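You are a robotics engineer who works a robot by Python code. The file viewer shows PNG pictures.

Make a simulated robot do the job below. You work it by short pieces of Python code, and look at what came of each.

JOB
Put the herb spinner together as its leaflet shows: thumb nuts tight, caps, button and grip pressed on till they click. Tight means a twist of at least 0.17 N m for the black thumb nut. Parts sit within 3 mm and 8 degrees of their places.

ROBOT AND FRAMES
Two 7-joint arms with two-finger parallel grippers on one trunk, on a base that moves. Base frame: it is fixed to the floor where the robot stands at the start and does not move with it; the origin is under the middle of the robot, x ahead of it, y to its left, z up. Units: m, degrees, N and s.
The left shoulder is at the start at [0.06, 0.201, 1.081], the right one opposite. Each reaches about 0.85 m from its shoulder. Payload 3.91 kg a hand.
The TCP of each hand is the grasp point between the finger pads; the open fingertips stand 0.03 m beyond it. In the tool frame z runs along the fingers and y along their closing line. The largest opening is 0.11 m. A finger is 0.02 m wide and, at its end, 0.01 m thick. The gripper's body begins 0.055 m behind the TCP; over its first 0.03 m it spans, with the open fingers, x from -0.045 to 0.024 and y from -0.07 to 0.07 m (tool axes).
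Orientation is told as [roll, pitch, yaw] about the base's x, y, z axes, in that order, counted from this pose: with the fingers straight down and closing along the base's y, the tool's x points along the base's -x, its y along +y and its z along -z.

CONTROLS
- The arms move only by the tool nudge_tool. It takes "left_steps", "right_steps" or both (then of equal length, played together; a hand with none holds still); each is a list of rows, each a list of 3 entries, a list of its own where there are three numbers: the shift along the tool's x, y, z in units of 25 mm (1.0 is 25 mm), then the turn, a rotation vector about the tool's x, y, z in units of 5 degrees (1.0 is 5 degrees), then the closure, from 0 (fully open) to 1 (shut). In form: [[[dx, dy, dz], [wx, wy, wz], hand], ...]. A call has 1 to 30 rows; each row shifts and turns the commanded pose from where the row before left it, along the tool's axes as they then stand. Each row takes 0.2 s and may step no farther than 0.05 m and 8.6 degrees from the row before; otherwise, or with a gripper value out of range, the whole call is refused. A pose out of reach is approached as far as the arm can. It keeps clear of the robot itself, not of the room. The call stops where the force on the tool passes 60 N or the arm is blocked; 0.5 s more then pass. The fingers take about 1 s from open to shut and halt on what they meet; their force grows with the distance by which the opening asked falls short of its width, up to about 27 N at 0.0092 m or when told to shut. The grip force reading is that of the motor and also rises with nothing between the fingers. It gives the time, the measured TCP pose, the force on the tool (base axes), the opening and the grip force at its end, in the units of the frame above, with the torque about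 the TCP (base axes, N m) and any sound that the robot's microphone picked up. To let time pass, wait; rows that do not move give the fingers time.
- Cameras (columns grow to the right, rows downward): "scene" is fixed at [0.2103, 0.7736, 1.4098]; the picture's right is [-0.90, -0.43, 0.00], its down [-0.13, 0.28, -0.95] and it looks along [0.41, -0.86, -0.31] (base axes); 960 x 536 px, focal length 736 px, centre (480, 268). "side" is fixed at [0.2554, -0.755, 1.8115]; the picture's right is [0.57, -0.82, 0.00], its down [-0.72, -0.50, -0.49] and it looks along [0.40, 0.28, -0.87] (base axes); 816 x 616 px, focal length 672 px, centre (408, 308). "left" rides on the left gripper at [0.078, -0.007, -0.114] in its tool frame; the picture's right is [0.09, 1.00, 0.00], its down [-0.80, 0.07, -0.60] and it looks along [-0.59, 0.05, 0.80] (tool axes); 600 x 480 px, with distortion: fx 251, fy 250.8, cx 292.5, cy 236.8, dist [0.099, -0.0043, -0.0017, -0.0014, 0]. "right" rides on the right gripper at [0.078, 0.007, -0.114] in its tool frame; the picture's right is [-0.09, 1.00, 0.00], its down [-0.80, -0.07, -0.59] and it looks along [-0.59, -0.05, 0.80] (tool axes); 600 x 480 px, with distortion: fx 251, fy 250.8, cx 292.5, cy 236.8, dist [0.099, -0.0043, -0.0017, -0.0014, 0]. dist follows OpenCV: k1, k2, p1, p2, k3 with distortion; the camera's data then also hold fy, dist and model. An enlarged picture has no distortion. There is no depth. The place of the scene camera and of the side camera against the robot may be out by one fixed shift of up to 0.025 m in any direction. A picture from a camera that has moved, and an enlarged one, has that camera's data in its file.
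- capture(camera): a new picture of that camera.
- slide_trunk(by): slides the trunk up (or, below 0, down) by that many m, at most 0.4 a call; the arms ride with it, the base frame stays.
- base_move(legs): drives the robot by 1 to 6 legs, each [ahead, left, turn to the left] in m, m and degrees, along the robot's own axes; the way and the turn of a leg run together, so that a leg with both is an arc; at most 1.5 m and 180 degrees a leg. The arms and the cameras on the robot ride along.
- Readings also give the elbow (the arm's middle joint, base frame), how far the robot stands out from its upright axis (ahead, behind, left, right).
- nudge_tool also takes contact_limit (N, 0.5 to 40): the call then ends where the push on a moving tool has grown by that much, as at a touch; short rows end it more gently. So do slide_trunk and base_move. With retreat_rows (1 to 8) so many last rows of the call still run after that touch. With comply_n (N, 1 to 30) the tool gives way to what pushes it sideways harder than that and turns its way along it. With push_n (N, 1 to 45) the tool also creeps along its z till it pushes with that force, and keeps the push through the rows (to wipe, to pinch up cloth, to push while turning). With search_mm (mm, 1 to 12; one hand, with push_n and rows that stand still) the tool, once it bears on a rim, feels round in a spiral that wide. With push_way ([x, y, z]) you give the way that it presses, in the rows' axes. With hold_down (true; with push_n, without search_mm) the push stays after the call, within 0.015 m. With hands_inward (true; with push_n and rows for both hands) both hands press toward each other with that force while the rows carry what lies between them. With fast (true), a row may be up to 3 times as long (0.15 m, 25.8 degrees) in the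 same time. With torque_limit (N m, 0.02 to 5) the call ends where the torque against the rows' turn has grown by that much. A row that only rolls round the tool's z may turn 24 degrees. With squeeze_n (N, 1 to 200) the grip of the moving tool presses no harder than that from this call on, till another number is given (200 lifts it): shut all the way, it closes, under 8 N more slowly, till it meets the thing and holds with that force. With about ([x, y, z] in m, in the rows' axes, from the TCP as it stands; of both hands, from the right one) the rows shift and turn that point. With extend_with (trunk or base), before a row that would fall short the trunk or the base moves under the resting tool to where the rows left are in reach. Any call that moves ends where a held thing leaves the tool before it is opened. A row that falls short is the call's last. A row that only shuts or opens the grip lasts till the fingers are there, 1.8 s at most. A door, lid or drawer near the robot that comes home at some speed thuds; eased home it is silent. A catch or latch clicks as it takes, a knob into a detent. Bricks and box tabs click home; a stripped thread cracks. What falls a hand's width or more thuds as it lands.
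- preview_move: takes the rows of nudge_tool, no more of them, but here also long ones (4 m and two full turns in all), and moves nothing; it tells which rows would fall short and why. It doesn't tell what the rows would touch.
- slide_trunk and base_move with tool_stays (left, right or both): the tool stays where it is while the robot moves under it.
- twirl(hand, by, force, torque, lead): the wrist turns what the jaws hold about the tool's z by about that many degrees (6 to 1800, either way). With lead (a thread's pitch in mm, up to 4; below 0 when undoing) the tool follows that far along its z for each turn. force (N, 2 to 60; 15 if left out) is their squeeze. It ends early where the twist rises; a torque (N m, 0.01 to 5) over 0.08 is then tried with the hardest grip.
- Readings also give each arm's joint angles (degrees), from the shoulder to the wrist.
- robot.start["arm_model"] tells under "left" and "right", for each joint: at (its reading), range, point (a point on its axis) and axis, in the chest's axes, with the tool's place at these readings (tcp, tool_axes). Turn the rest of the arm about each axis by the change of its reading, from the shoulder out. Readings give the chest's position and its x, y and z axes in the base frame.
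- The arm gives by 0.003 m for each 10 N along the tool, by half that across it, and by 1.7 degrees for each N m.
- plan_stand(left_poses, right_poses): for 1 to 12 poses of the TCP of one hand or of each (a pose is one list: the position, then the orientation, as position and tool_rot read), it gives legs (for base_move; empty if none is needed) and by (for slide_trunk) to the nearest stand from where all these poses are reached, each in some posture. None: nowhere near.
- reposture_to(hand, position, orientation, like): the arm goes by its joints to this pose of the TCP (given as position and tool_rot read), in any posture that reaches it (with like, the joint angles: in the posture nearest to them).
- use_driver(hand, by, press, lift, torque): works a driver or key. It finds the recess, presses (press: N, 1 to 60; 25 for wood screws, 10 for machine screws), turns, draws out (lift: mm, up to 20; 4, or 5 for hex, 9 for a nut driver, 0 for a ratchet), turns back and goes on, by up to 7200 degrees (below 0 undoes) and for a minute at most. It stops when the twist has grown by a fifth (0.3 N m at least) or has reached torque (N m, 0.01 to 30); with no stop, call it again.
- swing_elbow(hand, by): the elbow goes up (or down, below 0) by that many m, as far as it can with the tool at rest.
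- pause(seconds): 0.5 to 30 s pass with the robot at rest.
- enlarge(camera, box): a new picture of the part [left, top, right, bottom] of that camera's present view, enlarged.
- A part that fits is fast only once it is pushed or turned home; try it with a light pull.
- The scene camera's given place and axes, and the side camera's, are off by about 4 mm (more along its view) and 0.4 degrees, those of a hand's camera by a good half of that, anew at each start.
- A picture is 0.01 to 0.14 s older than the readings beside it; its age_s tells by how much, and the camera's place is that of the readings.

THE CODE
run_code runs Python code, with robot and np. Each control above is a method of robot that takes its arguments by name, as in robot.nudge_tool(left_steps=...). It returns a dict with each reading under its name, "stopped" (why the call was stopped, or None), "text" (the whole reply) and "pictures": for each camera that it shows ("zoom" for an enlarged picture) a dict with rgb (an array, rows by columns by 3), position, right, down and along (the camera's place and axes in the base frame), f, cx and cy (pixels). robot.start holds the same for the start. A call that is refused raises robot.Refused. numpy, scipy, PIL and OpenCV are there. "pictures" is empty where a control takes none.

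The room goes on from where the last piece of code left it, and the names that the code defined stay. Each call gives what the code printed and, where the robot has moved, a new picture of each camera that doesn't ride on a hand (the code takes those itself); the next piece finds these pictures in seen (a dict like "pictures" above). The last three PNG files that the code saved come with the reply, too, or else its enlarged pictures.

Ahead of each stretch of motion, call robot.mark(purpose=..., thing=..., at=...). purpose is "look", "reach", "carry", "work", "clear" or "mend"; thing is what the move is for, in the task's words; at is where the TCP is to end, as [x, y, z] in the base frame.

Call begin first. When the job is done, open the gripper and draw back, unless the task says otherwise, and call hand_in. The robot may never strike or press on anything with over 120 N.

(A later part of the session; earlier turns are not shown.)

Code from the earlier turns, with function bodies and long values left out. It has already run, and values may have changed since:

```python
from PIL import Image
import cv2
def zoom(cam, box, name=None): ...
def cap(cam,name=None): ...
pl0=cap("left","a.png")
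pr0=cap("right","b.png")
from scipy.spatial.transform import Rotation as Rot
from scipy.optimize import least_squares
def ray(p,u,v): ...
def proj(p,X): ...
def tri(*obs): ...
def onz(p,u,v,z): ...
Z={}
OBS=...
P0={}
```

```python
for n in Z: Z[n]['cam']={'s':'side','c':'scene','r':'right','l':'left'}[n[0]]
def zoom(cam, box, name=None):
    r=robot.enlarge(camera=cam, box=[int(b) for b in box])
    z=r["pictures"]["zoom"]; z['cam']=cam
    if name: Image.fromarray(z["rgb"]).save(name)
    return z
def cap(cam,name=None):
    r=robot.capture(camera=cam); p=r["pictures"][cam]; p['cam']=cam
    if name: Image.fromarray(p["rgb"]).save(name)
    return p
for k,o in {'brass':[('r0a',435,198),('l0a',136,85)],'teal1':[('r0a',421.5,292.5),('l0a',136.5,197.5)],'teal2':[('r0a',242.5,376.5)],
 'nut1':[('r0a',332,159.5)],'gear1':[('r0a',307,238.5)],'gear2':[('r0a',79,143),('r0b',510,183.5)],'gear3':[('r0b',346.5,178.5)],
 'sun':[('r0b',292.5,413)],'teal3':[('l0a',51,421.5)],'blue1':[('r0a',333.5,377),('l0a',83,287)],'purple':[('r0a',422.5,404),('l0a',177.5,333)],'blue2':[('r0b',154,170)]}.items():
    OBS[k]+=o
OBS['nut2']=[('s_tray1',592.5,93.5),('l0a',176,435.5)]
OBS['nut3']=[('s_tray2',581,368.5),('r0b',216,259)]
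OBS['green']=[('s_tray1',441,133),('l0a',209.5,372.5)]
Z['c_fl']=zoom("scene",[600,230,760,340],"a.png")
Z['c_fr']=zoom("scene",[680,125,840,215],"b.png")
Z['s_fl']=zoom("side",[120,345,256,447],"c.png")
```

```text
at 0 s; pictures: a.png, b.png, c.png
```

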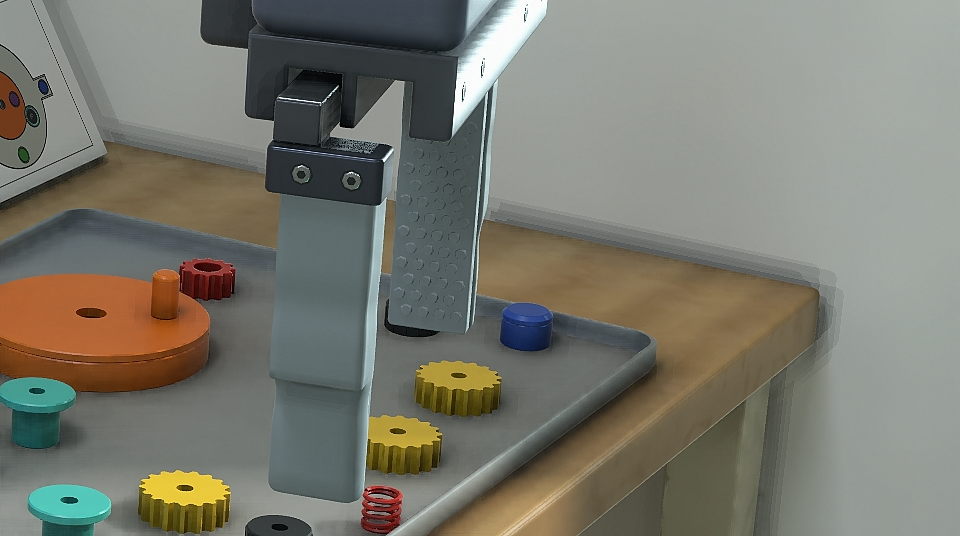

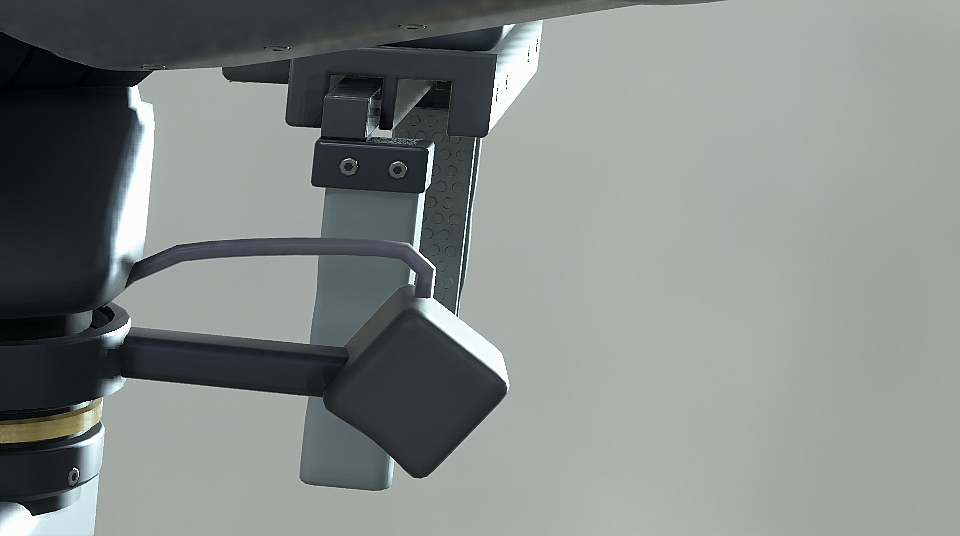

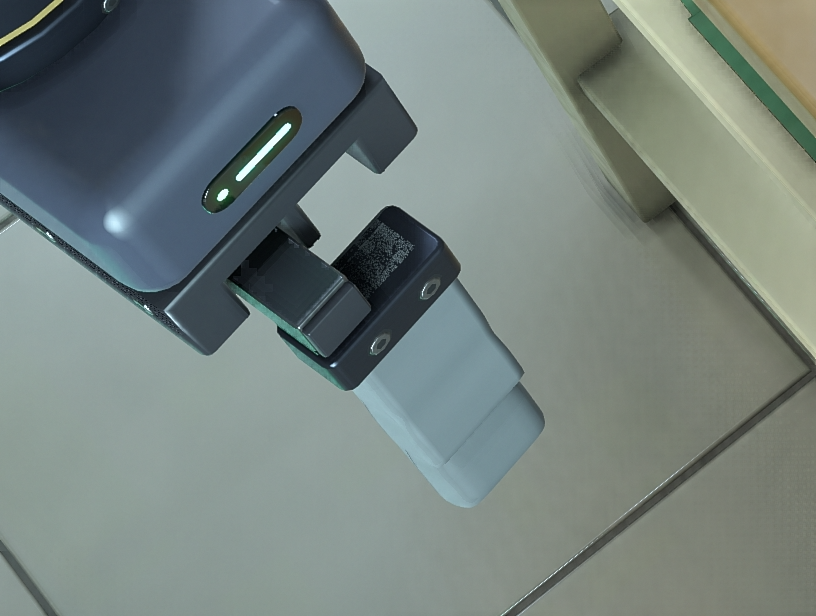

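```python
CAMS=['side','scene','left','right']
CAL={c:np.zeros(6) for c in CAMS}   # fixed: base-frame shift; hands: camera-frame shift; rot in camera frame
def corr(p,cal=None):
    cal=CAL if cal is None else cal
    c=p['cam']; v=cal[c]; q={k:p[k] for k in p if k!='rgb'}
    A=np.array([p['right'],p['down'],p['along']]).T
    U,_,Vt=np.linalg.svd(A); A=U@Vt
    q['position']=np.array(p['position'])+(v[:3] if c in('side','scene') else A@v[:3])
    B=A@Rot.from_rotvec(v[3:]).as_matrix()
    q['right'],q['down'],q['along']=B.T
    if 'rgb' in p: q['rgb']=p['rgb']
    return q
KNOWN=[('c_fl',428.5,328.5,[0.3754,-0.0371-0.055,1.0939],1.0),('c_fl',312,497,[0.3754,-0.0371+0.065,1.0939],1.2),
       ('c_fr',343,487,[0.3308,-0.3747+0.065,1.1668],1.2),('s_fl',509,470,[0.3308,-0.3747-0.065,1.1668],1.2)]
SAMEZ=[['teal1','teal2','teal3'],['gear1','gear2','gear3'],['nut1','nut2','nut3'],['blue1','blue2'],['lidc','lidhL','lidhR'],['studA','studB','studC'],['pinA','pinB','pinC'],['bowlpL','bowlpR']]
def bundle(verbose=True):
    names=[k for k in OBS if len(OBS[k])>=2]
    X0=np.concatenate([np.zeros(3)]+[CAL[c] for c in CAMS]+[tri(*[(corr(Z[o[0]]),o[1],o[2]) for o in OBS[k]])[0] for k in names])
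    def unpack(x):
        return x[:3],{c:x[3+6*i:9+6*i] for i,c in enumerate(CAMS)},{k:x[27+3*i:30+3*i] for i,k in enumerate(names)}
    used=set(o[0] for k in names for o in OBS[k])|set(k[0] for k in KNOWN)
    def res(x,rep=False):
        sh,cal,P=unpack(x); r=list(sh/0.015)
        for c in CAMS:
            if c in('side','scene'): r+=list((cal[c][:3]-sh)/0.0035)+list(cal[c][3:]/np.radians(0.35))
            else: r+=list(cal[c][:3]/0.002)+list(cal[c][3:]/np.radians(0.25))
        C={n:corr(Z[n],cal) for n in used}
        for k in names:
            for o in OBS[k]:
                n,u,v=o[:3]; q=C[n]; dist=np.linalg.norm(P[k]-q['position'])
                e=(proj(q,P[k])-[u,v])*dist/q['f']*1000
                s=o[3] if len(o)>3 else 0.4
                r+=list(e/s)
                if rep and np.abs(e).max()>0.7: print(k,n,np.round(e,2))
        for n,u,v,X,s in KNOWN:
            q=C[n]; dist=np.linalg.norm(np.array(X)-q['position'])
            e=(proj(q,X)-[u,v])*dist/q['f']*1000; r+=list(e/s)
            if rep: print('known',n,np.round(e,2))
        for g in SAMEZ:
            g=[k for k in g if k in P]
            if len(g)<2: continue
            z=np.array([P[k][2] for k in g]); r+=list((z-z.mean())/0.0003)
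        return np.array(r)
    s=least_squares(res,X0,x_scale=0.001,loss='soft_l1',f_scale=2)
    sh,cal,P=unpack(s.x)
    for c in CAMS: CAL[c]=cal[c].copy()
    if verbose:
        res(s.x,True); print('cost',s.cost,'shift',sh)
        for c in CAMS: print(c,np.round(cal[c][:3]*1000,1),np.round(np.degrees(cal[c][3:]),2))
    return P
P=bundle()
for k in P: print(k,P[k])
```

```text
blue1 c_tray [0.35 0.77]
blue1 r0a [0.33 0.73]
purple r0a [-0.45  0.79]
known c_fl [-0.2   0.14]
known c_fl [0.06 0.35]
known c_fr [ 0.31 -0.85]
known s_fl [-0.15 -0.17]
cost 25.58031069704751 shift [0.0007 0.0075 0.0099]
side [ 1.5  8.8 12.4] [-0.04 -0.14  0.09]
scene [-0.   6.6  8. ] [-0.43 -0.32  0.32]
left [-0.3  2.1  1.1] [ 0.12 -0.02  0.07]
right [ 0.4 -1.6 -2.4] [-0.1   0.16  0.02]
brass [ 0.528  -0.445   0.8552]
teal1 [ 0.5751 -0.458   0.8674]
teal2 [ 0.6218 -0.5618  0.8674]
teal3 [ 0.7163 -0.5657  0.8675]
nut1 [ 0.5009 -0.4899  0.8572]
gear1 [ 0.5443 -0.5116  0.8571]
gear2 [ 0.4817 -0.6059  0.8571]
gear3 [ 0.4723 -0.6795  0.8571]
blue1 [ 0.6348 -0.5163  0.8592]
blue2 [ 0.4593 -0.7627  0.8596]
purple [ 0.6457 -0.4685  0.8739]
sun [ 0.6058 -0.7682  0.8576]
crank [ 0.6324 -0.673   0.8626]
crankpin [ 0.6023 -0.6833  0.8822]
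spring [ 0.4715 -0.5337  0.8596]
lidc [ 0.9658 -0.4233  0.8632]
lidhL [ 0.987  -0.3166  0.8632]
lidhR [ 0.9442 -0.5299  0.8632]
studA [ 0.9452 -0.3628  0.8951]
studB [ 1.0281 -0.4357  0.8951]
studC [ 0.9234 -0.4709  0.895 ]
post [ 0.8903 -0.4083  0.8881]
pinA [ 0.9373 -0.4174  0.8742]
pinB [ 0.9845 -0.4014  0.8742]
pinC [ 0.9747 -0.4506  0.8742]
disctop [ 1.006  -0.2181  0.8917]
bowlpL [ 0.6833 -0.126   0.9604]
bowlpR [ 0.6805 -0.3438  0.9603]
nut2 [ 0.7328 -0.5214  0.8573]
nut3 [ 0.5089 -0.7607  0.8572]
green [ 0.6864 -0.4845  0.8572]
at 0 s; pictures: none, as the robot has not moved
```

```python
def C(n): return corr(Z[n])
def T(*o): return tri(*[(C(n),u,v) for n,u,v in o])
def vz(n,u,v,xy):
    # height at which the ray passes nearest to the vertical line at xy, and the miss distance
    o,d=ray(C(n),u,v); t=((np.array(xy[:2])-o[:2])@d[:2])/(d[:2]@d[:2]); X=o+t*d
    return X[2], np.cross(np.append(d[:2]/np.linalg.norm(d[:2]),0),np.append(X[:2]-np.array(xy[:2]),0))[2]
def circfit(obs,x0,fix={}):
    keys=['x','y','z','r']; free=[i for i,k in enumerate(keys) if k not in fix]
    x0=np.array(x0,float)
    for k in fix: x0[keys.index(k)]=fix[k]
    rays=[ray(C(n),u,v) for n,pts in obs for u,v in pts]
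    def res(y):
        x=x0.copy(); x[free]=y
        r=[]
        for o,d in rays:
            X=o+d*(x[2]-o[2])/d[2]; r.append((np.hypot(*(X[:2]-x[:2]))-x[3])*1000)
        return r
    s=least_squares(res,x0[free],x_scale=0.001); x=x0.copy(); x[free]=s.x
    return x,np.round(s.fun,1)
print('bowl rim outer',circfit([('s_bowl',[(137,265),(400,55),(621,240),(360,449),(530,92),(250,95),(190,392)]),('c_bowl',[(196,175),(710,178),(450,277),(440,74),(600,258)])],[0.68,-0.235,0.94,0.09]))
print('bowl rim inner',circfit([('s_bowl',[(145,265),(400,61),(613,240),(360,442)]),('c_bowl',[(203,175),(703,178),(450,272),(440,78)])],[0.68,-0.235,0.94,0.09]))
bc=(P['bowlpL']+P['bowlpR'])/2; print(bc)
print('bowl pin top/base',vz('s_bowl',406,351,bc),vz('s_bowl',412.5,384,bc))
print('bowl floor',circfit([('s_bowl',[(208,380),(420,214),(598,295),(290,252),(520,232)])],[0.68,-0.235,0.85,0.09],{'x':bc[0],'y':bc[1]}))
print('bowl bottom',circfit([('s_bowl',[(400,566),(300,548),(520,535)]),('c_bowl',[(460,531),(300,503),(620,500)])],[0.68,-0.235,0.85,0.09],{'x':bc[0],'y':bc[1]}))
print('earpin base',vz('c_bowl',314,279,P['bowlpL']),vz('c_bowl',571.5,69,P['bowlpR']))
print('basket rim outer',circfit([('s_bask',[(108,165),(290,35),(448,148),(275,271)]),('c_bask',[(29,265),(389,222),(255,171),(180,313)])],[1.0,-0.05,0.93,0.08]))
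print('basket rim inner',circfit([('s_bask',[(116,165),(290,41),(440,148),(275,264)]),('c_bask',[(37,265),(381,222),(255,176),(180,307)])],[1.0,-0.05,0.93,0.08]))
print('basket bottom',circfit([('s_bask',[(290,393),(135,310),(452,290),(200,372),(390,365)]),('c_bask',[(185,470),(50,425),(400,380),(300,450)])],[1.0,-0.05,0.85,0.08]))
print('disc',circfit([('s_bask',[(360,452),(530,324),(701,452),(530,578)]),('c_lid',[(458,366),(270,281),(160,489),(350,457)])],[1.0,-0.22,0.86,0.08]))
print('disc base',vz('c_lid',206,379,P['disctop']),vz('s_bask',530,447,P['disctop']))
print('lid',circfit([('s_lid',[(100,330),(380,105),(689,345),(400,571)]),('c_lid',[(381,187),(916,165),(650,75),(630,272)])],[0.96,-0.42,0.86,0.09]))
print('crank',circfit([('s_tray2',[(431,20),(668,25),(555,128)]),('c_tray',[(245,150),(478,155),(355,111),(365,193)])],[0.63,-0.67,0.86,0.05]))
def wid(n,u1,u2,X): 
    q=C(n); return abs(u2-u1)/q['f']*((np.array(X)-q['position'])@q['along'])*1000
for k,u1,u2 in [('brass',420,473),('teal1',299,381),('teal1',313,364),('nut1',512,580),('gear1',407,499),('blue1',214,268),('purple',149,205),('sun',447,504),('spring',628,668),('crankpin',420,448),('crank',346,376),('brass',438,455),('gear1',445,462),('sun',462,490),('nut1',538,556)]:
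    print(k,round(wid('c_tray',u1,u2,P[k]),1))
print('green',wid('s_tray1',408,474,P['green']), 'brass s',wid('s_tray1',69,124,P['brass']))
for k,u1,u2 in [('disctop',182,219),('lidc',631,669),('lidhL',416,445),('studA',597,615),('post',802,825),('pinA',701,719)]: print(k,round(wid('c_lid',u1,u2,P[k]),1))
print('earpin',wid('c_bowl',302,326,P['bowlpL']),'bowlpin',wid('s_bowl',399,414,bc))
```

```text
bowl rim outer (array([ 0.6816, -0.2345,  0.9441,  0.0946]), array([-0.5,  0.5,  0.3, -0.3, -0.9, -0.1,  0.9,  0. , -0.5,  0.6,  0.4, -0.4]))
bowl rim inner (array([ 0.682 , -0.2345,  0.9439,  0.0914]), array([-0.1,  0.3,  0. ,  0. ,  0.3,  0.5, -0.5, -0.5]))
[ 0.6819 -0.2349  0.9603]
bowl pin top/base (np.float64(0.8692075919824986), np.float64(0.0001460204493755573)) (np.float64(0.844456740077263), np.float64(0.00079986082175522))
bowl floor (array([ 0.6819, -0.2349,  0.8476,  0.0872]), array([-0.4, -0.7,  0.4,  1.1, -0.4]))
bowl bottom (array([ 0.6819, -0.2349,  0.8428,  0.0883]), array([-0.6,  0.9, -0.5,  0.1, -0.5,  0.5]))
earpin base (np.float64(0.944472976410234), np.float64(0.00012067166795562416)) (np.float64(0.9447312651138897), np.float64(0.00015794954008199356))
basket rim outer (array([ 1.0394, -0.0514,  0.9256,  0.0798]), array([-0.3, -0. , -0.1, -0.5, -0.4,  0.1,  0.4,  0.7]))
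basket rim inner (array([ 1.0395, -0.0513,  0.9256,  0.0753]), array([ 0.5,  0.1,  0.6, -0.4,  0.5,  1.1, -1.3, -1.2]))
basket bottom (array([ 1.0405, -0.0513,  0.8488,  0.0795]), array([ 0.2,  0.3,  0.2, -1.6, -0.4,  0. , -0.1,  1.1,  0.5]))
disc (array([ 1.0064, -0.2177,  0.8572,  0.0799]), array([-0.1, -0.3,  0. , -0.6, -0.1,  0.4,  0. ,  0.6]))
disc base (np.float64(0.8572412767661185), np.float64(0.0004657569627065574)) (np.float64(0.8579731405406681), np.float64(0.0002703103113902368))
lid (array([ 0.9657, -0.4233,  0.8631,  0.0949]), array([-0.2, -0.3, -0.3, -0.1, -0.1, -0.3,  0.7,  0.6]))
crank (array([ 0.6324, -0.6725,  0.8619,  0.0524]), array([-0.1,  0. , -0.2, -0.7, -0.4,  0.6,  0.7]))
brass 20.3
teal1 32.0
teal1 19.9
nut1 26.6
gear1 36.9
blue1 22.3
purple 22.5
sun 26.8
spring 15.9
crankpin 12.5
crank 13.5
brass 6.5
gear1 6.8
sun 13.2
nut1 7.0
green 24.30758626061329 brass s 19.310709959836462
disctop 11.7
lidc 13.5
lidhL 9.8
studA 6.1
post 7.9
pinA 6.3
earpin 8.128585913361485 bowlpin 5.80155249156102
at 0 s; pictures: none, as the robot has not moved
```

```python
Z['S']=cap('side'); Z['Cc']=cap('scene')
zt=0.842
for u,v in [(108,198),(300,410),(480,616),(360,40),(540,165),(672,616),(800,440)]:
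    print('table',(u,v),onz(C('S'),u,v,zt))
for u,v in [(432,530),(750,290),(620,410)]:
    print('table c',(u,v),onz(C('Cc'),u,v,zt))
for u,v in [(316,403),(451,291),(627,452),(489,595)]:
    print('tray',onz(C('S'),u,v,0.855))
print('leaf',T(('S',594,146),('Cc',446,180)),T(('S',498,299),('Cc',502,307)),T(('S',703,484),('Cc',604,261)))
print('board',[onz(C('S'),u,v,0.848) for u,v in [(281,101),(503,280)]])
print('other table',T(('S',172,142),('Cc',333,492)))
for zz in (0.2,0.3): print('base',[onz(C('S'),u,v,zz)[:2] for u,v in [(105,450),(160,495),(210,545),(190,616),(50,465)]])
Z['l0']=cap('left'); Z['r0']=cap('right')
for zz in (0.2,0.3): print('base r',[onz(C('r0'),u,v,zz)[:2] for u,v in [(350,26),(400,18),(465,3),(333,5)]], [onz(C('l0'),u,v,zz)[:2] for u,v in [(260,8),(300,15),(345,21),(382,3)]])
print('leg',T(('l0',329,133),('r0',408,124)))
def pose(X,rpy): return list(map(float,X))+list(map(float,rpy))
for nm,kw in {'basket L':dict(left_poses=[pose([0.962,-0.04,0.94],[0,0,90])]),
 'basket L2':dict(left_poses=[pose([1.04,0.028,0.94],[0,0,0])]),
 'disc L':dict(left_poses=[pose([1.006,-0.218,0.895],[0,0,0])]),
 'disc R':dict(right_poses=[pose([1.006,-0.218,0.895],[0,0,0])]),
 'lid R':dict(right_poses=[pose([0.89,-0.408,0.895],[0,0,0])]),
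 'bowl R':dict(right_poses=[pose([0.68,-0.235,0.88],[0,0,0])]),
 }.items():
    print(nm,robot.plan_stand(**kw)['text'])
```

```text
table (108, 198) [0.5873 0.16   0.842 ]
table (300, 410) [ 0.4663 -0.3953  0.842 ]
table (480, 616) [ 0.3767 -0.7767  0.842 ]
table (360, 40) [1.1982 0.0335 0.842 ]
table (540, 165) [ 1.1094 -0.4594  0.842 ]
table (672, 616) [ 0.522  -0.9871  0.842 ]
table (800, 440) [ 0.8571 -1.0465  0.842 ]
table c (432, 530) [0.5892 0.1416 0.842 ]
table c (750, 290) [ 0.3491 -0.8954  0.842 ]
table c (620, 410) [ 0.465  -0.2368  0.842 ]
tray [ 0.4863 -0.4129  0.855 ]
tray [ 0.7717 -0.475   0.855 ]
tray [ 0.6865 -0.8388  0.855 ]
tray [ 0.4037 -0.7728  0.855 ]
leaf (array([ 0.9561, -0.582 ,  1.1031]), [0.6928681414529352, 0.6928681414528354]) (array([ 0.8073, -0.5465,  0.8487]), [0.5611026281557415, 0.5611026281559838]) (array([ 0.7082, -0.9512,  0.8471]), [0.86275330707018, 0.8627533070701693])
board [array([0.9561, 0.0516, 0.848 ]), array([ 0.8441, -0.5343,  0.848 ])]
other table (array([0.7398, 0.1428, 0.8557]), [7.147205323430004, 7.147205323429707])
base [array([0.2468, 0.1665]), array([ 0.2446, -0.0255]), array([ 0.2277, -0.2034]), array([ 0.0915, -0.2701]), array([0.1437, 0.2494])]
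base [array([0.2474, 0.1103]), array([ 0.2454, -0.0699]), array([ 0.2295, -0.2368]), array([ 0.1017, -0.2994]), array([0.1507, 0.1881])]
base r [array([ 0.2371, -0.1739]), array([ 0.2376, -0.0171]), array([0.2313, 0.1712]), array([ 0.1846, -0.2302])] [array([ 0.2366, -0.1447]), array([ 0.2398, -0.0258]), array([0.2419, 0.1111]), array([0.1993, 0.2095])]
base r [array([ 0.2384, -0.1913]), array([ 0.2388, -0.0486]), array([0.2331, 0.1228]), array([ 0.1906, -0.2425])] [array([ 0.2428, -0.135 ]), array([ 0.2457, -0.0275]), array([0.2475, 0.0962]), array([0.2091, 0.1851])]
leg (array([0.5991, 0.149 , 0.0168]), [3.7076361986699, 3.707636198669965])
basket L legs: [[0.225, 0.0, 0.0], [0.0, 0.0, -60.0]]
by: 0.0
basket L2 legs: [[0.3, 0.225, 0.0], [0.0, 0.0, -90.0]]
by: 0.0
disc L legs: [[0.225, -0.075, 0.0], [0.0, 0.0, -90.0]]
by: 0.0
disc R legs: [[0.225, -0.075, 0.0], [0.0, 0.0, 60.0]]
by: 0.0
lid R legs: [[0.225, -0.075, 0.0], [0.0, 0.0, 60.0]]
by: 0.0
bowl R legs: [[0.15, 0.0, 0.0]]
by: 0.0
at 0 s; pictures: scene, side
```

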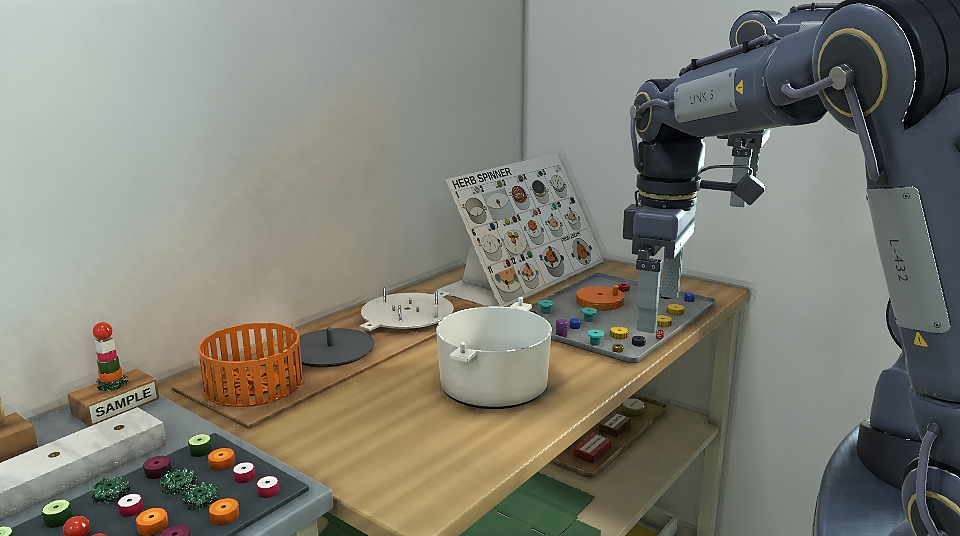

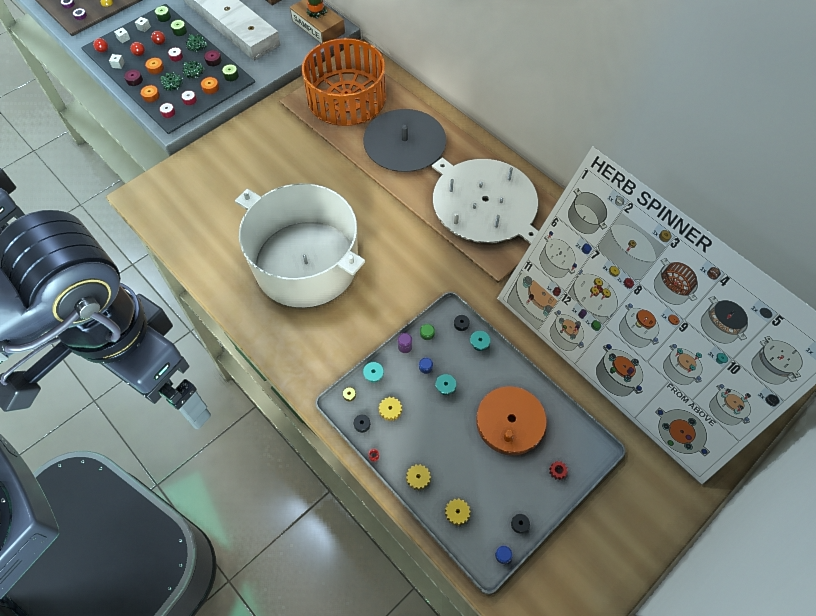

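```python
Z['l_leg']=zoom("left",[230,100,400,240],"a.png")
Z['r_leg']=zoom("right",[350,100,510,220],"b.png")
Z['s_hub']=zoom("side",[290,35,400,130],"c.png")
```

```text
at 0 s; pictures: a.png, b.png, c.png
```

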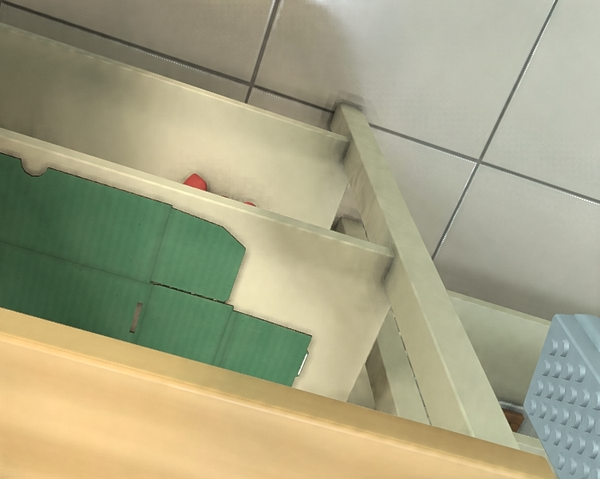

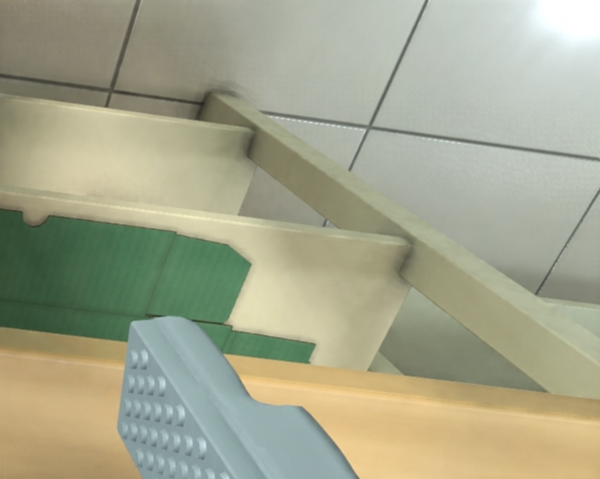

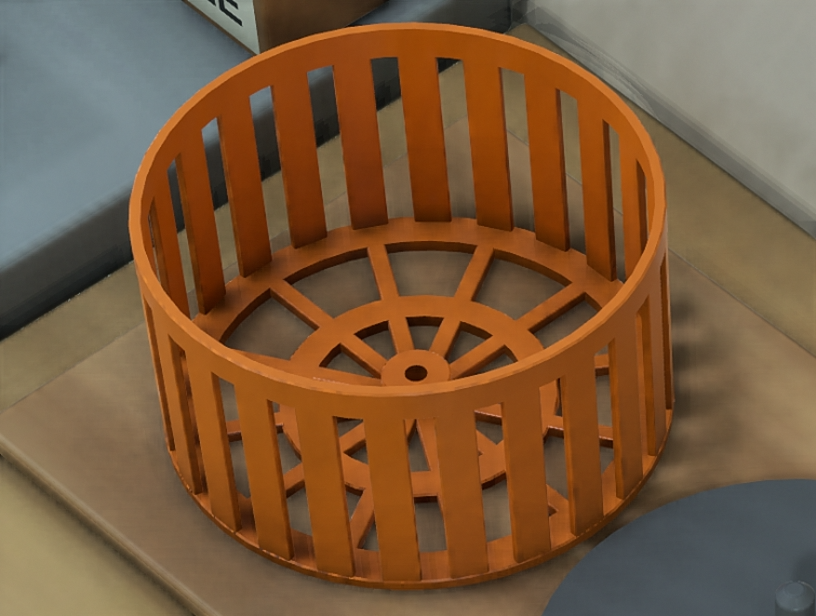

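```python
th=np.radians(-12.6); nv=np.array([np.cos(th),np.sin(th),0]); tv=np.array([-np.sin(th),np.cos(th),0])
for nm,o in {'shelf1':(('l_leg',348,140),('r_leg',253,130)),'shelf2':(('l_leg',393,254),('r_leg',410,241)),'foot':(('l_leg',338,104),('r_leg',211,92))}.items():
    X,e=T(*o); print(nm,X,e,X@nv,X@tv)
for n,pts,z in [('l_leg',[(0,22),(348,136)],0.19),('r0',[(130,114),(280,136)],0.19)]:
    print([onz(C(n),u,v,z)@nv for u,v in pts])
print('hub',vz('s_hub',415.5,373,[1.040,-0.0513]), wid('s_hub',405,427,[1.04,-0.05,0.857]))
for k in P: print(k, round(P[k]@nv,3), round(P[k]@tv,3))
print('floor tile dir', onz(C('r_leg'),370,128,0)-onz(C('r_leg'),107,107,0))
print('tray dir', np.degrees(np.arctan2(*(np.array([0.4863,-0.4129])-[0.4037,-0.7728])[::-1]))-90)
```

```text
shelf1 [0.6    0.133  0.1502] [1.4561171883284922, 1.4561171883284756] 0.5565349907224055 0.2606464683970492
shelf2 [0.602  0.1356 0.4873] [0.5818919525602627, 0.5818919525603308] 0.5579717466874758 0.26363919756693305
foot [0.5933 0.1348 0.0088] [1.0701394263127502, 1.0701394263127866] 0.5496570320041624 0.26095943466693006
[np.float64(0.5437995190946424), np.float64(0.541650343181346)]
[np.float64(0.6395784537903663), np.float64(0.6305134203876593)]
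hub (np.float64(0.8600625560642768), np.float64(0.0002792467457844801)) 6.832911213759299
brass 0.612 -0.319
teal1 0.661 -0.321
teal2 0.729 -0.413
teal3 0.823 -0.396
nut1 0.596 -0.369
gear1 0.643 -0.381
gear2 0.602 -0.486
gear3 0.609 -0.56
blue1 0.732 -0.365
blue2 0.615 -0.644
purple 0.732 -0.316
sun 0.759 -0.618
crank 0.764 -0.519
crankpin 0.737 -0.535
spring 0.577 -0.418
lidc 1.035 -0.202
lidhL 1.032 -0.094
lidhR 1.037 -0.311
studA 1.002 -0.148
studB 1.098 -0.201
studC 1.004 -0.258
post 0.958 -0.204
pinA 1.006 -0.203
pinB 1.048 -0.177
pinC 1.049 -0.227
disctop 1.029 0.007
bowlpL 0.694 0.026
bowlpR 0.739 -0.187
nut2 0.829 -0.349
nut3 0.663 -0.631
green 0.776 -0.323
floor tile dir [0.0549 0.3292 0.    ]
tray dir -12.925999124705953
at 0 s; pictures: none, as the robot has not moved
```

```python
R0=np.diag([-1.,1.,-1.])
def RM(rpy): return Rot.from_euler('xyz',rpy,degrees=True).as_matrix()@R0
def RPY(R): return Rot.from_matrix(R@R0.T).as_euler('xyz',degrees=True)
ST={'r':robot.start}
def upd(r,show=True,hand=None):
    ST['r']=r
    if show:
        for h in ([hand] if hand else ['left','right']):
            print(h,'pos',r[h+'_position'],'rot',r[h+'_tool_rot'],'F',r[h+'_ft_force'],'M',r[h+'_moment'],'w',r[h+'_grip_width'],'gf',r[h+'_grip_force'])
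        extra={k:v for k,v in r.items() if k not in robot.start}
        print('t',r['time'],'stopped:',r['stopped'],extra if extra else '')
    return r
def cur(h): return np.array(ST['r'][h+'_position'],float), RM(ST['r'][h+'_tool_rot'])
D=0.287*nv-0.03*tv-np.array([0,-0.0023,0]); a=np.radians(6.3)
leg=[float((D[0]*np.cos(a)-D[1]*np.sin(a))/0.998),float((D[0]*np.sin(a)+D[1]*np.cos(a))/0.998),-12.6]
print(leg)
robot.mark(purpose="reach",thing="brass bush",at=[0.515,-0.527,1.197])
r=upd(robot.base_move(legs=[leg])); print(r['text'])
```

```text
[0.2822869498671301, -0.05914475525975798, -12.6]
left pos [0.6132, -0.1889, 1.1242] rot [0.1, 0.2, -11.1] F [-0.2, 0.5, 0.5] M [0.0, 0.0, 0.04] w 0.1098 gf 0.1
right pos [0.5026, -0.5109, 1.1965] rot [0.1, 0.2, -11.2] F [0.4, 0.5, -1.1] M [-0.01, 0.01, -0.01] w 0.1098 gf 0.1
t 6.3 stopped: stopped in leg 1: the robot was blocked (the scanner: something stands in the base's way); the commanded pose is now the measured one {'stops so far': 1, 'stopped in leg 1': "the robot was blocked (the scanner: something stands in the base's way); the commanded pose is now the measured one"}
time: 6.3
left_position: [0.6132, -0.1889, 1.1242]
left_tool_rot: [0.1, 0.2, -11.1]
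left_ft_force: [-0.2, 0.5, 0.5]
left_moment: [0.0, 0.0, 0.04]
left_grip_width: 0.1098
left_grip_force: 0.1
left_joint angles: [-44.7, 29.0, -0.4, 88.4, -14.3, 77.4, 49.3]
left_elbow: [0.4604, 0.0746, 1.3972]
right_position: [0.5026, -0.5109, 1.1965]
right_tool_rot: [0.1, 0.2, -11.2]
right_ft_force: [0.4, 0.5, -1.1]
right_moment: [-0.01, 0.01, -0.01]
right_grip_width: 0.1098
right_grip_force: 0.1
right_joint angles: [31.0, -6.6, 17.6, 91.7, -17.4, 89.8, -14.0]
right_elbow: [0.224, -0.3763, 1.4005]
trunk travel left (down, up): [-0.525, 0.065]
robot x, y, heading: [0.2503, -0.0831, -11.2]
stands out: [0.429, 0.287, 0.298, 0.445]
chest position: [0.2513, -0.0802, 1.0796]
chest axes: [[0.9812, -0.1927, -0.0012], [0.1927, 0.9812, 0.0009], [0.001, -0.0011, 1.0]]
stops so far: 1
stopped in leg 1: the robot was blocked (the scanner: something stands in the base's way); the commanded pose is now the measured one
at 6 s; pictures: scene, side
```

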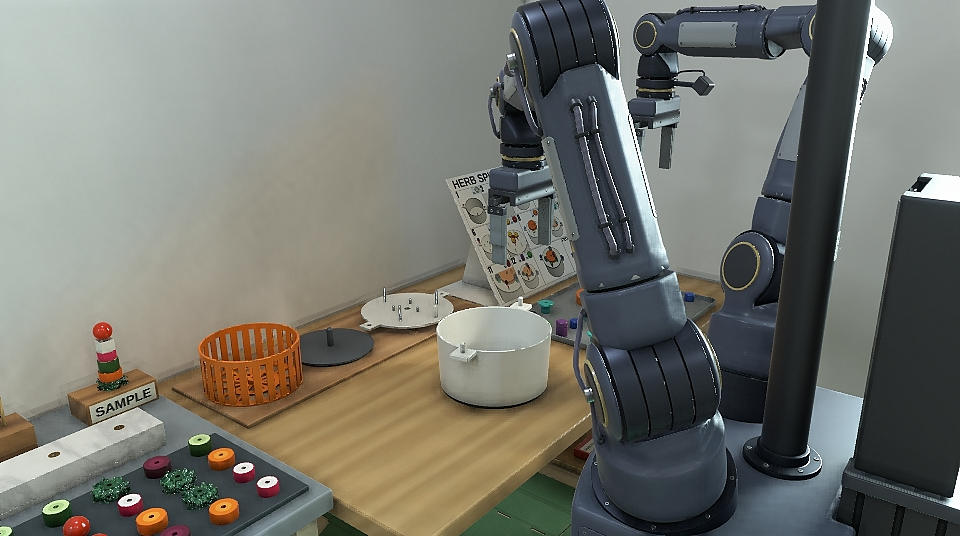

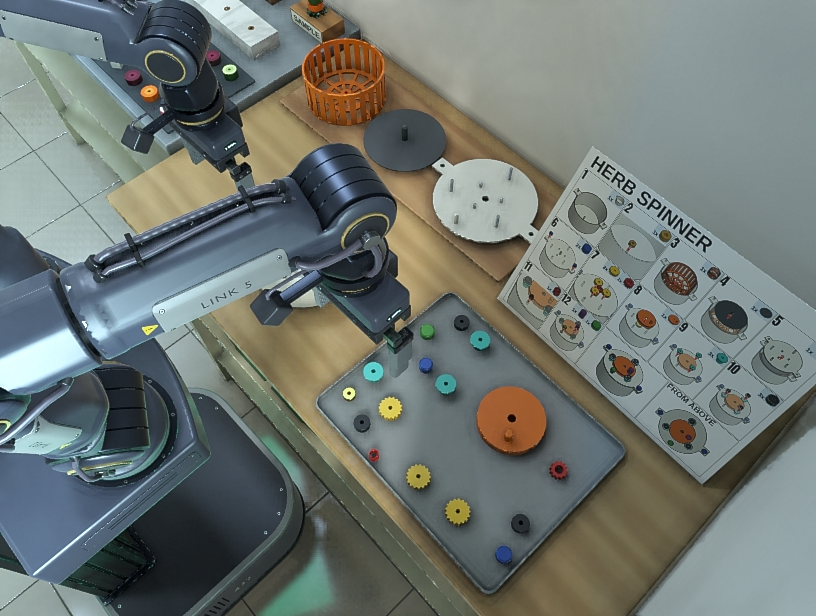

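```python
from scipy.spatial.transform import Slerp
def clos(w): return float(np.clip(1-w/0.11,0,1))
GR={'left':0.0,'right':0.0}
def rows_from(p,R,poses):
    rows=[]
    for q,Q,c in poses:
        d=R.T@(q-p)/0.025; w=np.degrees(Rot.from_matrix(R.T@Q).as_rotvec())/5
        rows.append([[float(x) for x in d],[float(x) for x in w],float(c)]); p,R=q,Q
    return rows
def dense(p0,Rs,c0,wps,blend=0.04,M=200):
    pts=[np.array(p0,float)]+[np.array(w[0],float) for w in wps]
    Rl=[Rs]; cs=[c0]
    for w in wps:
        Rl.append(Rl[-1] if w[1] is None else (w[1] if np.ndim(w[1])==2 else RM(w[1]))); cs.append(cs[-1] if len(w)<3 or w[2] is None else w[2])
    n=len(wps); s=np.linspace(0,n,n*M+1)
    Pp=np.stack([np.interp(s,np.arange(n+1),[p[i] for p in pts]) for i in range(3)],1)
    for k in range(1,n):
        b=wps[k-1][3] if len(wps[k-1])>3 else blend
        l0=np.linalg.norm(pts[k]-pts[k-1]); l1=np.linalg.norm(pts[k+1]-pts[k])
        if l0<1e-6 or l1<1e-6 or b<=0: continue
        f0=min(b/l0,0.5); f1=min(b/l1,0.5)
        A=pts[k]+(pts[k-1]-pts[k])*f0; B=pts[k]+(pts[k+1]-pts[k])*f1
        m=(s>=k-f0)&(s<=k+f1); u=np.where(s[m]<k,0.5*(s[m]-(k-f0))/f0,0.5+0.5*(s[m]-k)/f1)[:,None]
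        Pp[m]=(1-u)**2*A+2*u*(1-u)*pts[k]+u**2*B
    RR=Slerp(np.arange(n+1),Rot.from_matrix(np.array(Rl)))(s)
    return Pp,RR,np.interp(s,np.arange(n+1),cs)
def plan(h,wps,v=0.042,wv=7.5,N=None,blend=0.04,start=None,nmin=2):
    p0,Rs=cur(h) if start is None else start
    Pp,RR,cc=dense(p0,Rs,GR[h],wps,blend)
    dp=np.linalg.norm(np.diff(Pp,axis=0),axis=1)/v; dr=np.degrees((RR[:-1].inv()*RR[1:]).magnitude())/wv
    cost=np.concatenate([[0],np.cumsum(np.maximum(np.maximum(dp,dr),np.abs(np.diff(cc))/0.3)+1e-9)])
    def prof(n):
        k=np.arange(n)+0.5; return np.minimum(1,np.minimum(k/2.0+0.1,(n-k)/2.5+0.05))
    n=nmin
    while prof(n).sum()<cost[-1]: n+=1
    if N: n=max(n,N)
    sv=np.cumsum(prof(n)); sv=sv/sv[-1]*cost[-1]
    idx=np.clip(np.searchsorted(cost,sv),0,len(cost)-1); idx[-1]=len(cost)-1
    poses=[(Pp[i],RR[i].as_matrix(),cc[i]) for i in idx]
    return rows_from(p0,Rs,poses),poses
def prev(h,wps,**k):
    rows,_=plan(h,wps,**k)
    if len(rows)>30:
        p0,Rs=cur(h); _,ps=plan(h,wps,**k); ii=np.unique(np.linspace(0,len(ps)-1,30).round().astype(int)); rows=rows_from(p0,Rs,[ps[i] for i in ii])
    r=robot.preview_move(**{h+'_steps':rows}); return len(rows),r['text']
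print(prev('left',[([0.9,-0.03,1.05],[0,0,-102]),([0.964,-0.035,0.943],None)]))
print(prev('left',[([0.9,-0.03,1.05],[0,0,78]),([0.964,-0.035,0.943],None)]))
for tl in (20,25,30):
    print(tl,prev('left',[([0.95,-0.19,1.0],[0,-tl,-26]),([0.995,-0.212,0.89],None)]))
print(prev('right',[([0.85,-0.4,1.0],[0,0,78]),([0.8903,-0.4083,0.896],None)]))
print(prev('right',[([0.85,-0.4,1.0],[0,0,-102]),([0.8903,-0.4083,0.896],None)]))
print(RM([0,-20,0])[:,2])
Z['l1']=cap('left','a.png'); Z['r1']=cap('right','b.png')
```

```text
(17, 'every row is in reach')
(17, 'every row is in reach')
20 (14, 'every row is in reach')
25 (14, 'every row is in reach')
30 (14, 'every row is in reach')
(17, 'every row is in reach')
(17, 'every row is in reach')
[ 0.342   0.     -0.9397]
at 6 s; pictures: scene, side, a.png, b.png
```

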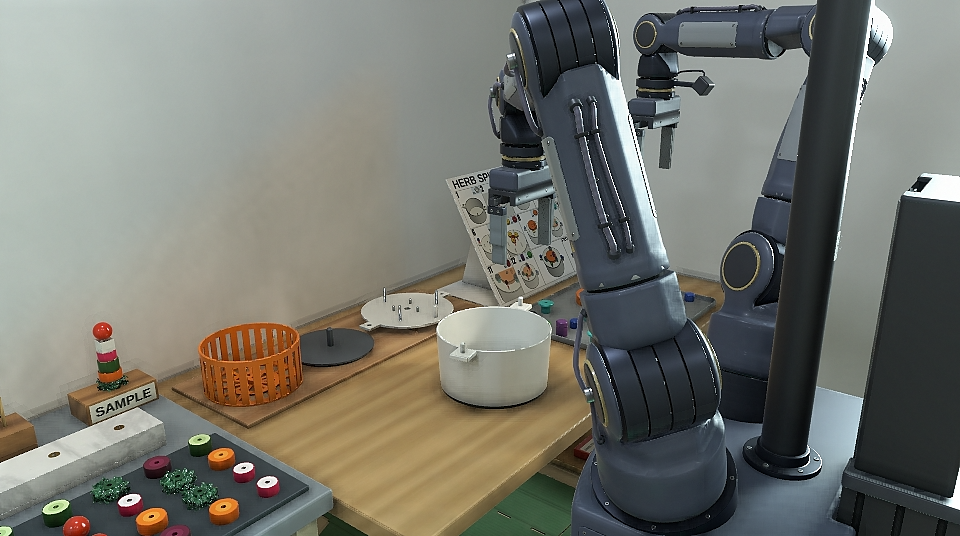

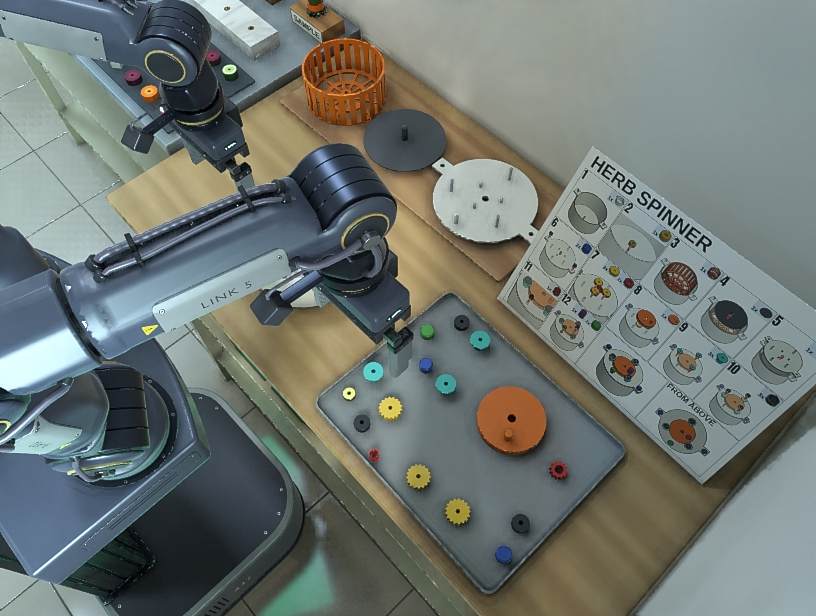

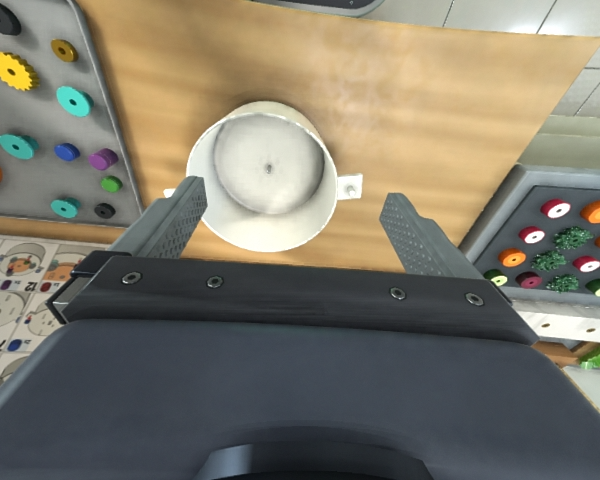

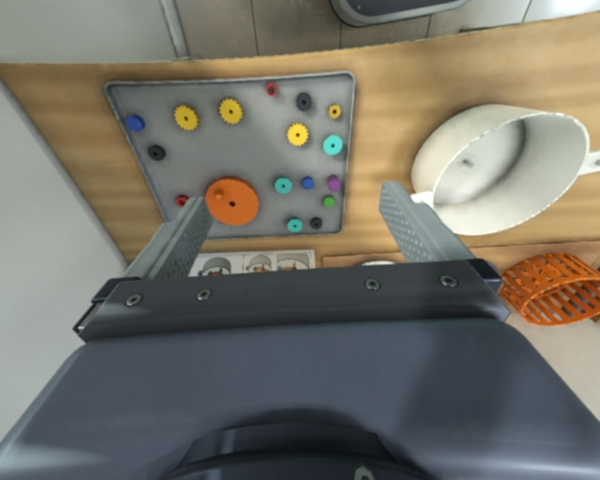

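```python
def zat(cam,X,half=50,name=None,base=None):
    b=cap(cam) if base is None else base
    u,v=proj(corr(b),X); H,W=b['rgb'].shape[:2]; hh=half*H/W
    u=np.clip(u,half,W-half); v=np.clip(v,hh,H-hh)
    return zoom(cam,[round(u-half),round(v-hh),round(u+half),round(v+hh)],name)
def hole(z,X,rad=0.0033,dbg=False):
    # centroid of the dark blob nearest to the projection of X
    q=corr(z); u,v=proj(q,X); s=q['f']/((np.array(X)-q['position'])@q['along']); r=rad*s
    H,W=z['rgb'].shape[:2]; n=int(r*2.3+2)
    if not(n<u<W-n and n<v<H-n): return None
    u0,v0=int(u)-n,int(v)-n; im=z['rgb'][v0:v0+2*n+1,u0:u0+2*n+1].astype(np.float32).max(2)
    im=cv2.GaussianBlur(im,(0,0),max(0.8,r*0.08)); yy,xx=np.mgrid[:im.shape[0],:im.shape[1]]; rr=np.hypot(xx+u0-u,yy+v0-v)
    bg=np.median(im[(rr>1.5*r)&(rr<2.2*r)]); lo=np.percentile(im[rr<1.2*r],25)
    m=((im<bg-(bg-lo)*0.35)&(rr<2.0*r)).astype(np.uint8)
    k,lab,st,ce=cv2.connectedComponentsWithStats(m)
    if k<2: return None
    i=1+np.argmax(st[1:,4]); cs,_=cv2.findContours((lab==i).astype(np.uint8),cv2.RETR_EXTERNAL,cv2.CHAIN_APPROX_NONE)
    hull=cv2.convexHull(max(cs,key=len)); M=cv2.moments(hull)
    if M['m00']<3: return None
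    return M['m10']/M['m00']+u0, M['m01']/M['m00']+v0, np.sqrt(M['m00']/np.pi)/s*1000
def mark_img(z,pts,name,circles=[]):
    im=z['rgb'].copy(); q=corr(z)
    for X in pts:
        u,v=proj(q,X)
        if -50<u<2000 and -50<v<2000: cv2.drawMarker(im,(int(round(u)),int(round(v))),(255,0,255),cv2.MARKER_CROSS,9,1)
    for c,r_ in circles:
        a=np.linspace(0,2*np.pi,72); uv=proj(q,np.array(c)+r_*np.stack([np.cos(a),np.sin(a),0*a],1))
        for u,v in uv:
            if 0<=u<im.shape[1]-1 and 0<=v<im.shape[0]-1: cv2.circle(im,(int(round(u)),int(round(v))),1,(255,0,255),-1)
    Image.fromarray(im).save(name)
Z['r1a']=zoom('right',[255,75,375,171]); Z['r1b']=zoom('right',[115,85,255,197]); Z['r1c']=zoom('right',[215,160,345,264])
Z['l1a']=zoom('left',[0,30,130,134]); Z['l1b']=zoom('left',[0,125,130,229]); Z['l1c']=zoom('left',[245,125,375,229]); Z['r1d']=zoom('right',[420,120,520,200])
P['bpin']=np.array([0.6819,-0.2348,0.869])
for n in ['r1a','r1b','r1c','l1a','l1b']:
    for k in ['brass','teal1','teal2','teal3','gear1','gear2','gear3','nut1','nut2','nut3','crank']:
        h=hole(Z[n],P[k],0.0067 if k=='crank' else 0.0034)
        if h: print(n,k,np.round(h,1),np.round(proj(C(n),P[k]),1))
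mark_img(Z['r1a'],P.values(),'a.png'); mark_img(Z['l1c'],P.values(),'b.png'); mark_img(Z['r1d'],P.values(),'c.png')
```

```text
r1a brass [396.  179.6   3.4] [394.6 179.5]
r1a teal1 [389.6 342.4   3.4] [388.  342.5]
r1a gear1 [213.9 289.9   3.2] [212.6 290.1]
r1a nut1 [243.6 134.7   3.3] [241.7 135.1]
r1b gear2 [488.5 109.8   3.4] [487.4 110.5]
r1b gear3 [300.5 142.8   3.4] [299.5 143.9]
r1b nut3 [170.1 293.5   3.2] [168.7 294.6]
r1c teal2 [313.4 117.7   3.2] [312.6 118.3]
r1c teal3 [367.1 302.1   3. ] [366.5 302.9]
r1c nut2 [467.  295.4   3. ] [466.7 296.4]
r1c crank [ 78.8 200.3   6.1] [ 77.4 201.2]
l1a brass [290.2 111.5   3.2] [295.8 124.5]
l1a teal1 [317.8 324.4   3.3] [322.9 335.5]
l1a gear1 [ 87.7 216.5   3.1] [ 95.1 228.1]
l1b teal2 [103.6 122.3   3.1] [110.3 131.4]
l1b teal3 [278.6 388.6   3.1] [283.4 396. ]
l1b nut2 [438.5 400.9   3. ] [443.3 408.6]
at 6 s; pictures: a.png, b.png, c.png
```

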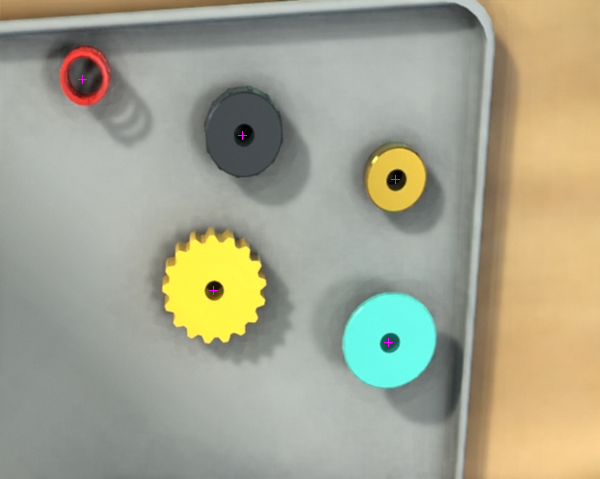

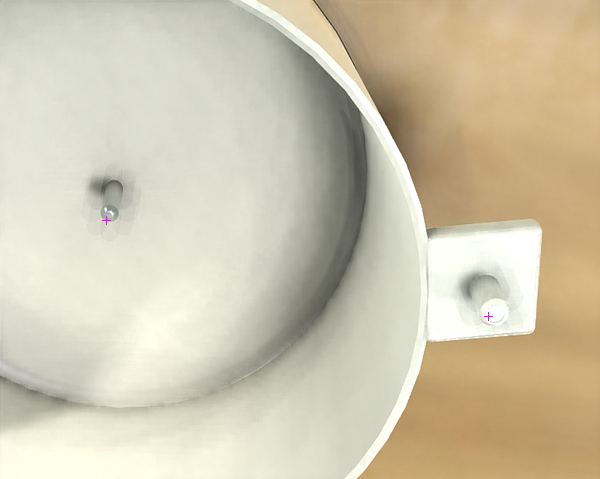

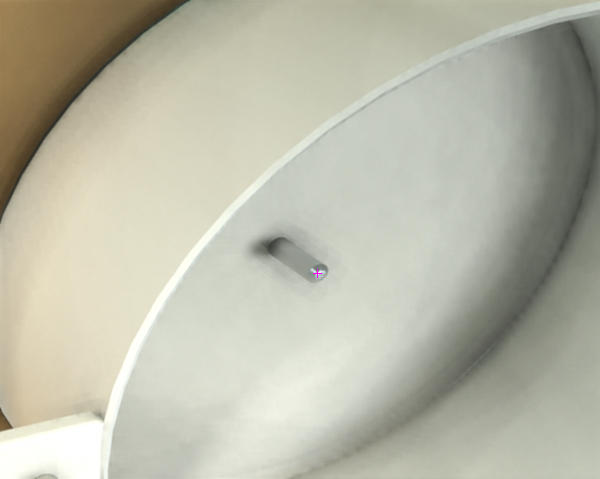

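```python
for n in ['r1a','r1b','r1c','l1a','l1b']:
    for k in ['brass','teal1','teal2','teal3','gear1','gear2','gear3','nut1','nut2','nut3','crank']:
        h=hole(Z[n],P[k],0.0067 if k=='crank' else 0.0034)
        if h: OBS[k].append((n,h[0],h[1]))
OBS['bpin']=[('s_bowl',406,351),('l1c',109.5,213.5),('r1d',320,272.5)]
OBS['bowlpL'].append(('l1c',494,312))
OBS['spring'].append(('r1a',85,76))
P=bundle()
for k in P: print(k,P[k])
```

```text
teal3 l1b [0.27 1.01]
blue1 r0a [0.34 0.95]
purple r0a [-0.43  1.  ]
nut2 l0a [-0.21 -0.7 ]
nut2 l1b [0.46 1.04]
known c_fl [-0.27  0.39]
known c_fl [0.1  0.79]
known c_fr [ 0.2  -1.11]
known s_fl [ 0.25 -0.14]
cost 56.20953460036026 shift [0.0029 0.0048 0.0072]
side [3.1 7.6 9.2] [-0.02 -0.37  0.19]
scene [2.9 2.4 5.7] [-0.38 -0.19  0.32]
left [0.9 2.5 5.3] [ 0.22 -0.42  0.08]
right [ 0.2 -3.2 -3.5] [-0.15  0.26 -0.04]
brass [ 0.5263 -0.4438  0.8567]
teal1 [ 0.5731 -0.4565  0.8692]
teal2 [ 0.6191 -0.5601  0.8693]
teal3 [ 0.713  -0.564   0.8696]
nut1 [ 0.4991 -0.4885  0.8591]
gear1 [ 0.5422 -0.5102  0.8589]
gear2 [ 0.4799 -0.6042  0.8589]
gear3 [ 0.4706 -0.6774  0.8589]
blue1 [ 0.6323 -0.5148  0.8612]
blue2 [ 0.4575 -0.76    0.8616]
purple [ 0.6433 -0.4672  0.8757]
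sun [ 0.6031 -0.7653  0.8598]
crank [ 0.6298 -0.6707  0.8646]
crankpin [ 0.5998 -0.6811  0.884 ]
spring [ 0.4696 -0.5318  0.8615]
lidc [ 0.9612 -0.4223  0.8653]
lidhL [ 0.9824 -0.3161  0.8653]
lidhR [ 0.9395 -0.5284  0.8652]
studA [ 0.9409 -0.3622  0.8969]
studB [ 1.023  -0.4348  0.8969]
studC [ 0.9191 -0.4698  0.8967]
post [ 0.8863 -0.4074  0.8899]
pinA [ 0.9329 -0.4165  0.8761]
pinB [ 0.9798 -0.4006  0.8762]
pinC [ 0.9699 -0.4495  0.8761]
disctop [ 1.0015 -0.2181  0.8936]
bowlpL [ 0.6815 -0.1264  0.9618]
bowlpR [ 0.6781 -0.3432  0.9616]
nut2 [ 0.7291 -0.52    0.8594]
nut3 [ 0.507  -0.7581  0.8592]
green [ 0.6836 -0.4832  0.8593]
bpin [ 0.6792 -0.2341  0.8711]
at 6 s; pictures: none, as the robot has not moved
```

```python
def tipcorners(h,w=None):
    p,R=cur(h); w=ST['r'][h+'_grip_width'] if w is None else w
    return [p+R@np.array([x,s*(w/2+t),z]) for s in(-1,1) for x in(-0.01,0.01) for t in (0,0.01) for z in (0.03,0.0)]
ims=[]
for h,boxes in {'left':[[135,160,235,240],[355,175,455,255]],'right':[[135,175,235,255],[355,160,455,240]]}.items():
    row=[]
    for i,b in enumerate(boxes):
        Z[f'tip{h}{i}']=z=zoom(h,b); mark_img(z,tipcorners(h),'t.png'); row.append(np.array(Image.open('t.png')))
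    ims.append(np.hstack(row))
import os; os.remove('t.png')
Image.fromarray(ims[0]).save('a.png'); Image.fromarray(ims[1]).save('b.png')
```

```text
at 6 s; pictures: a.png, b.png
```

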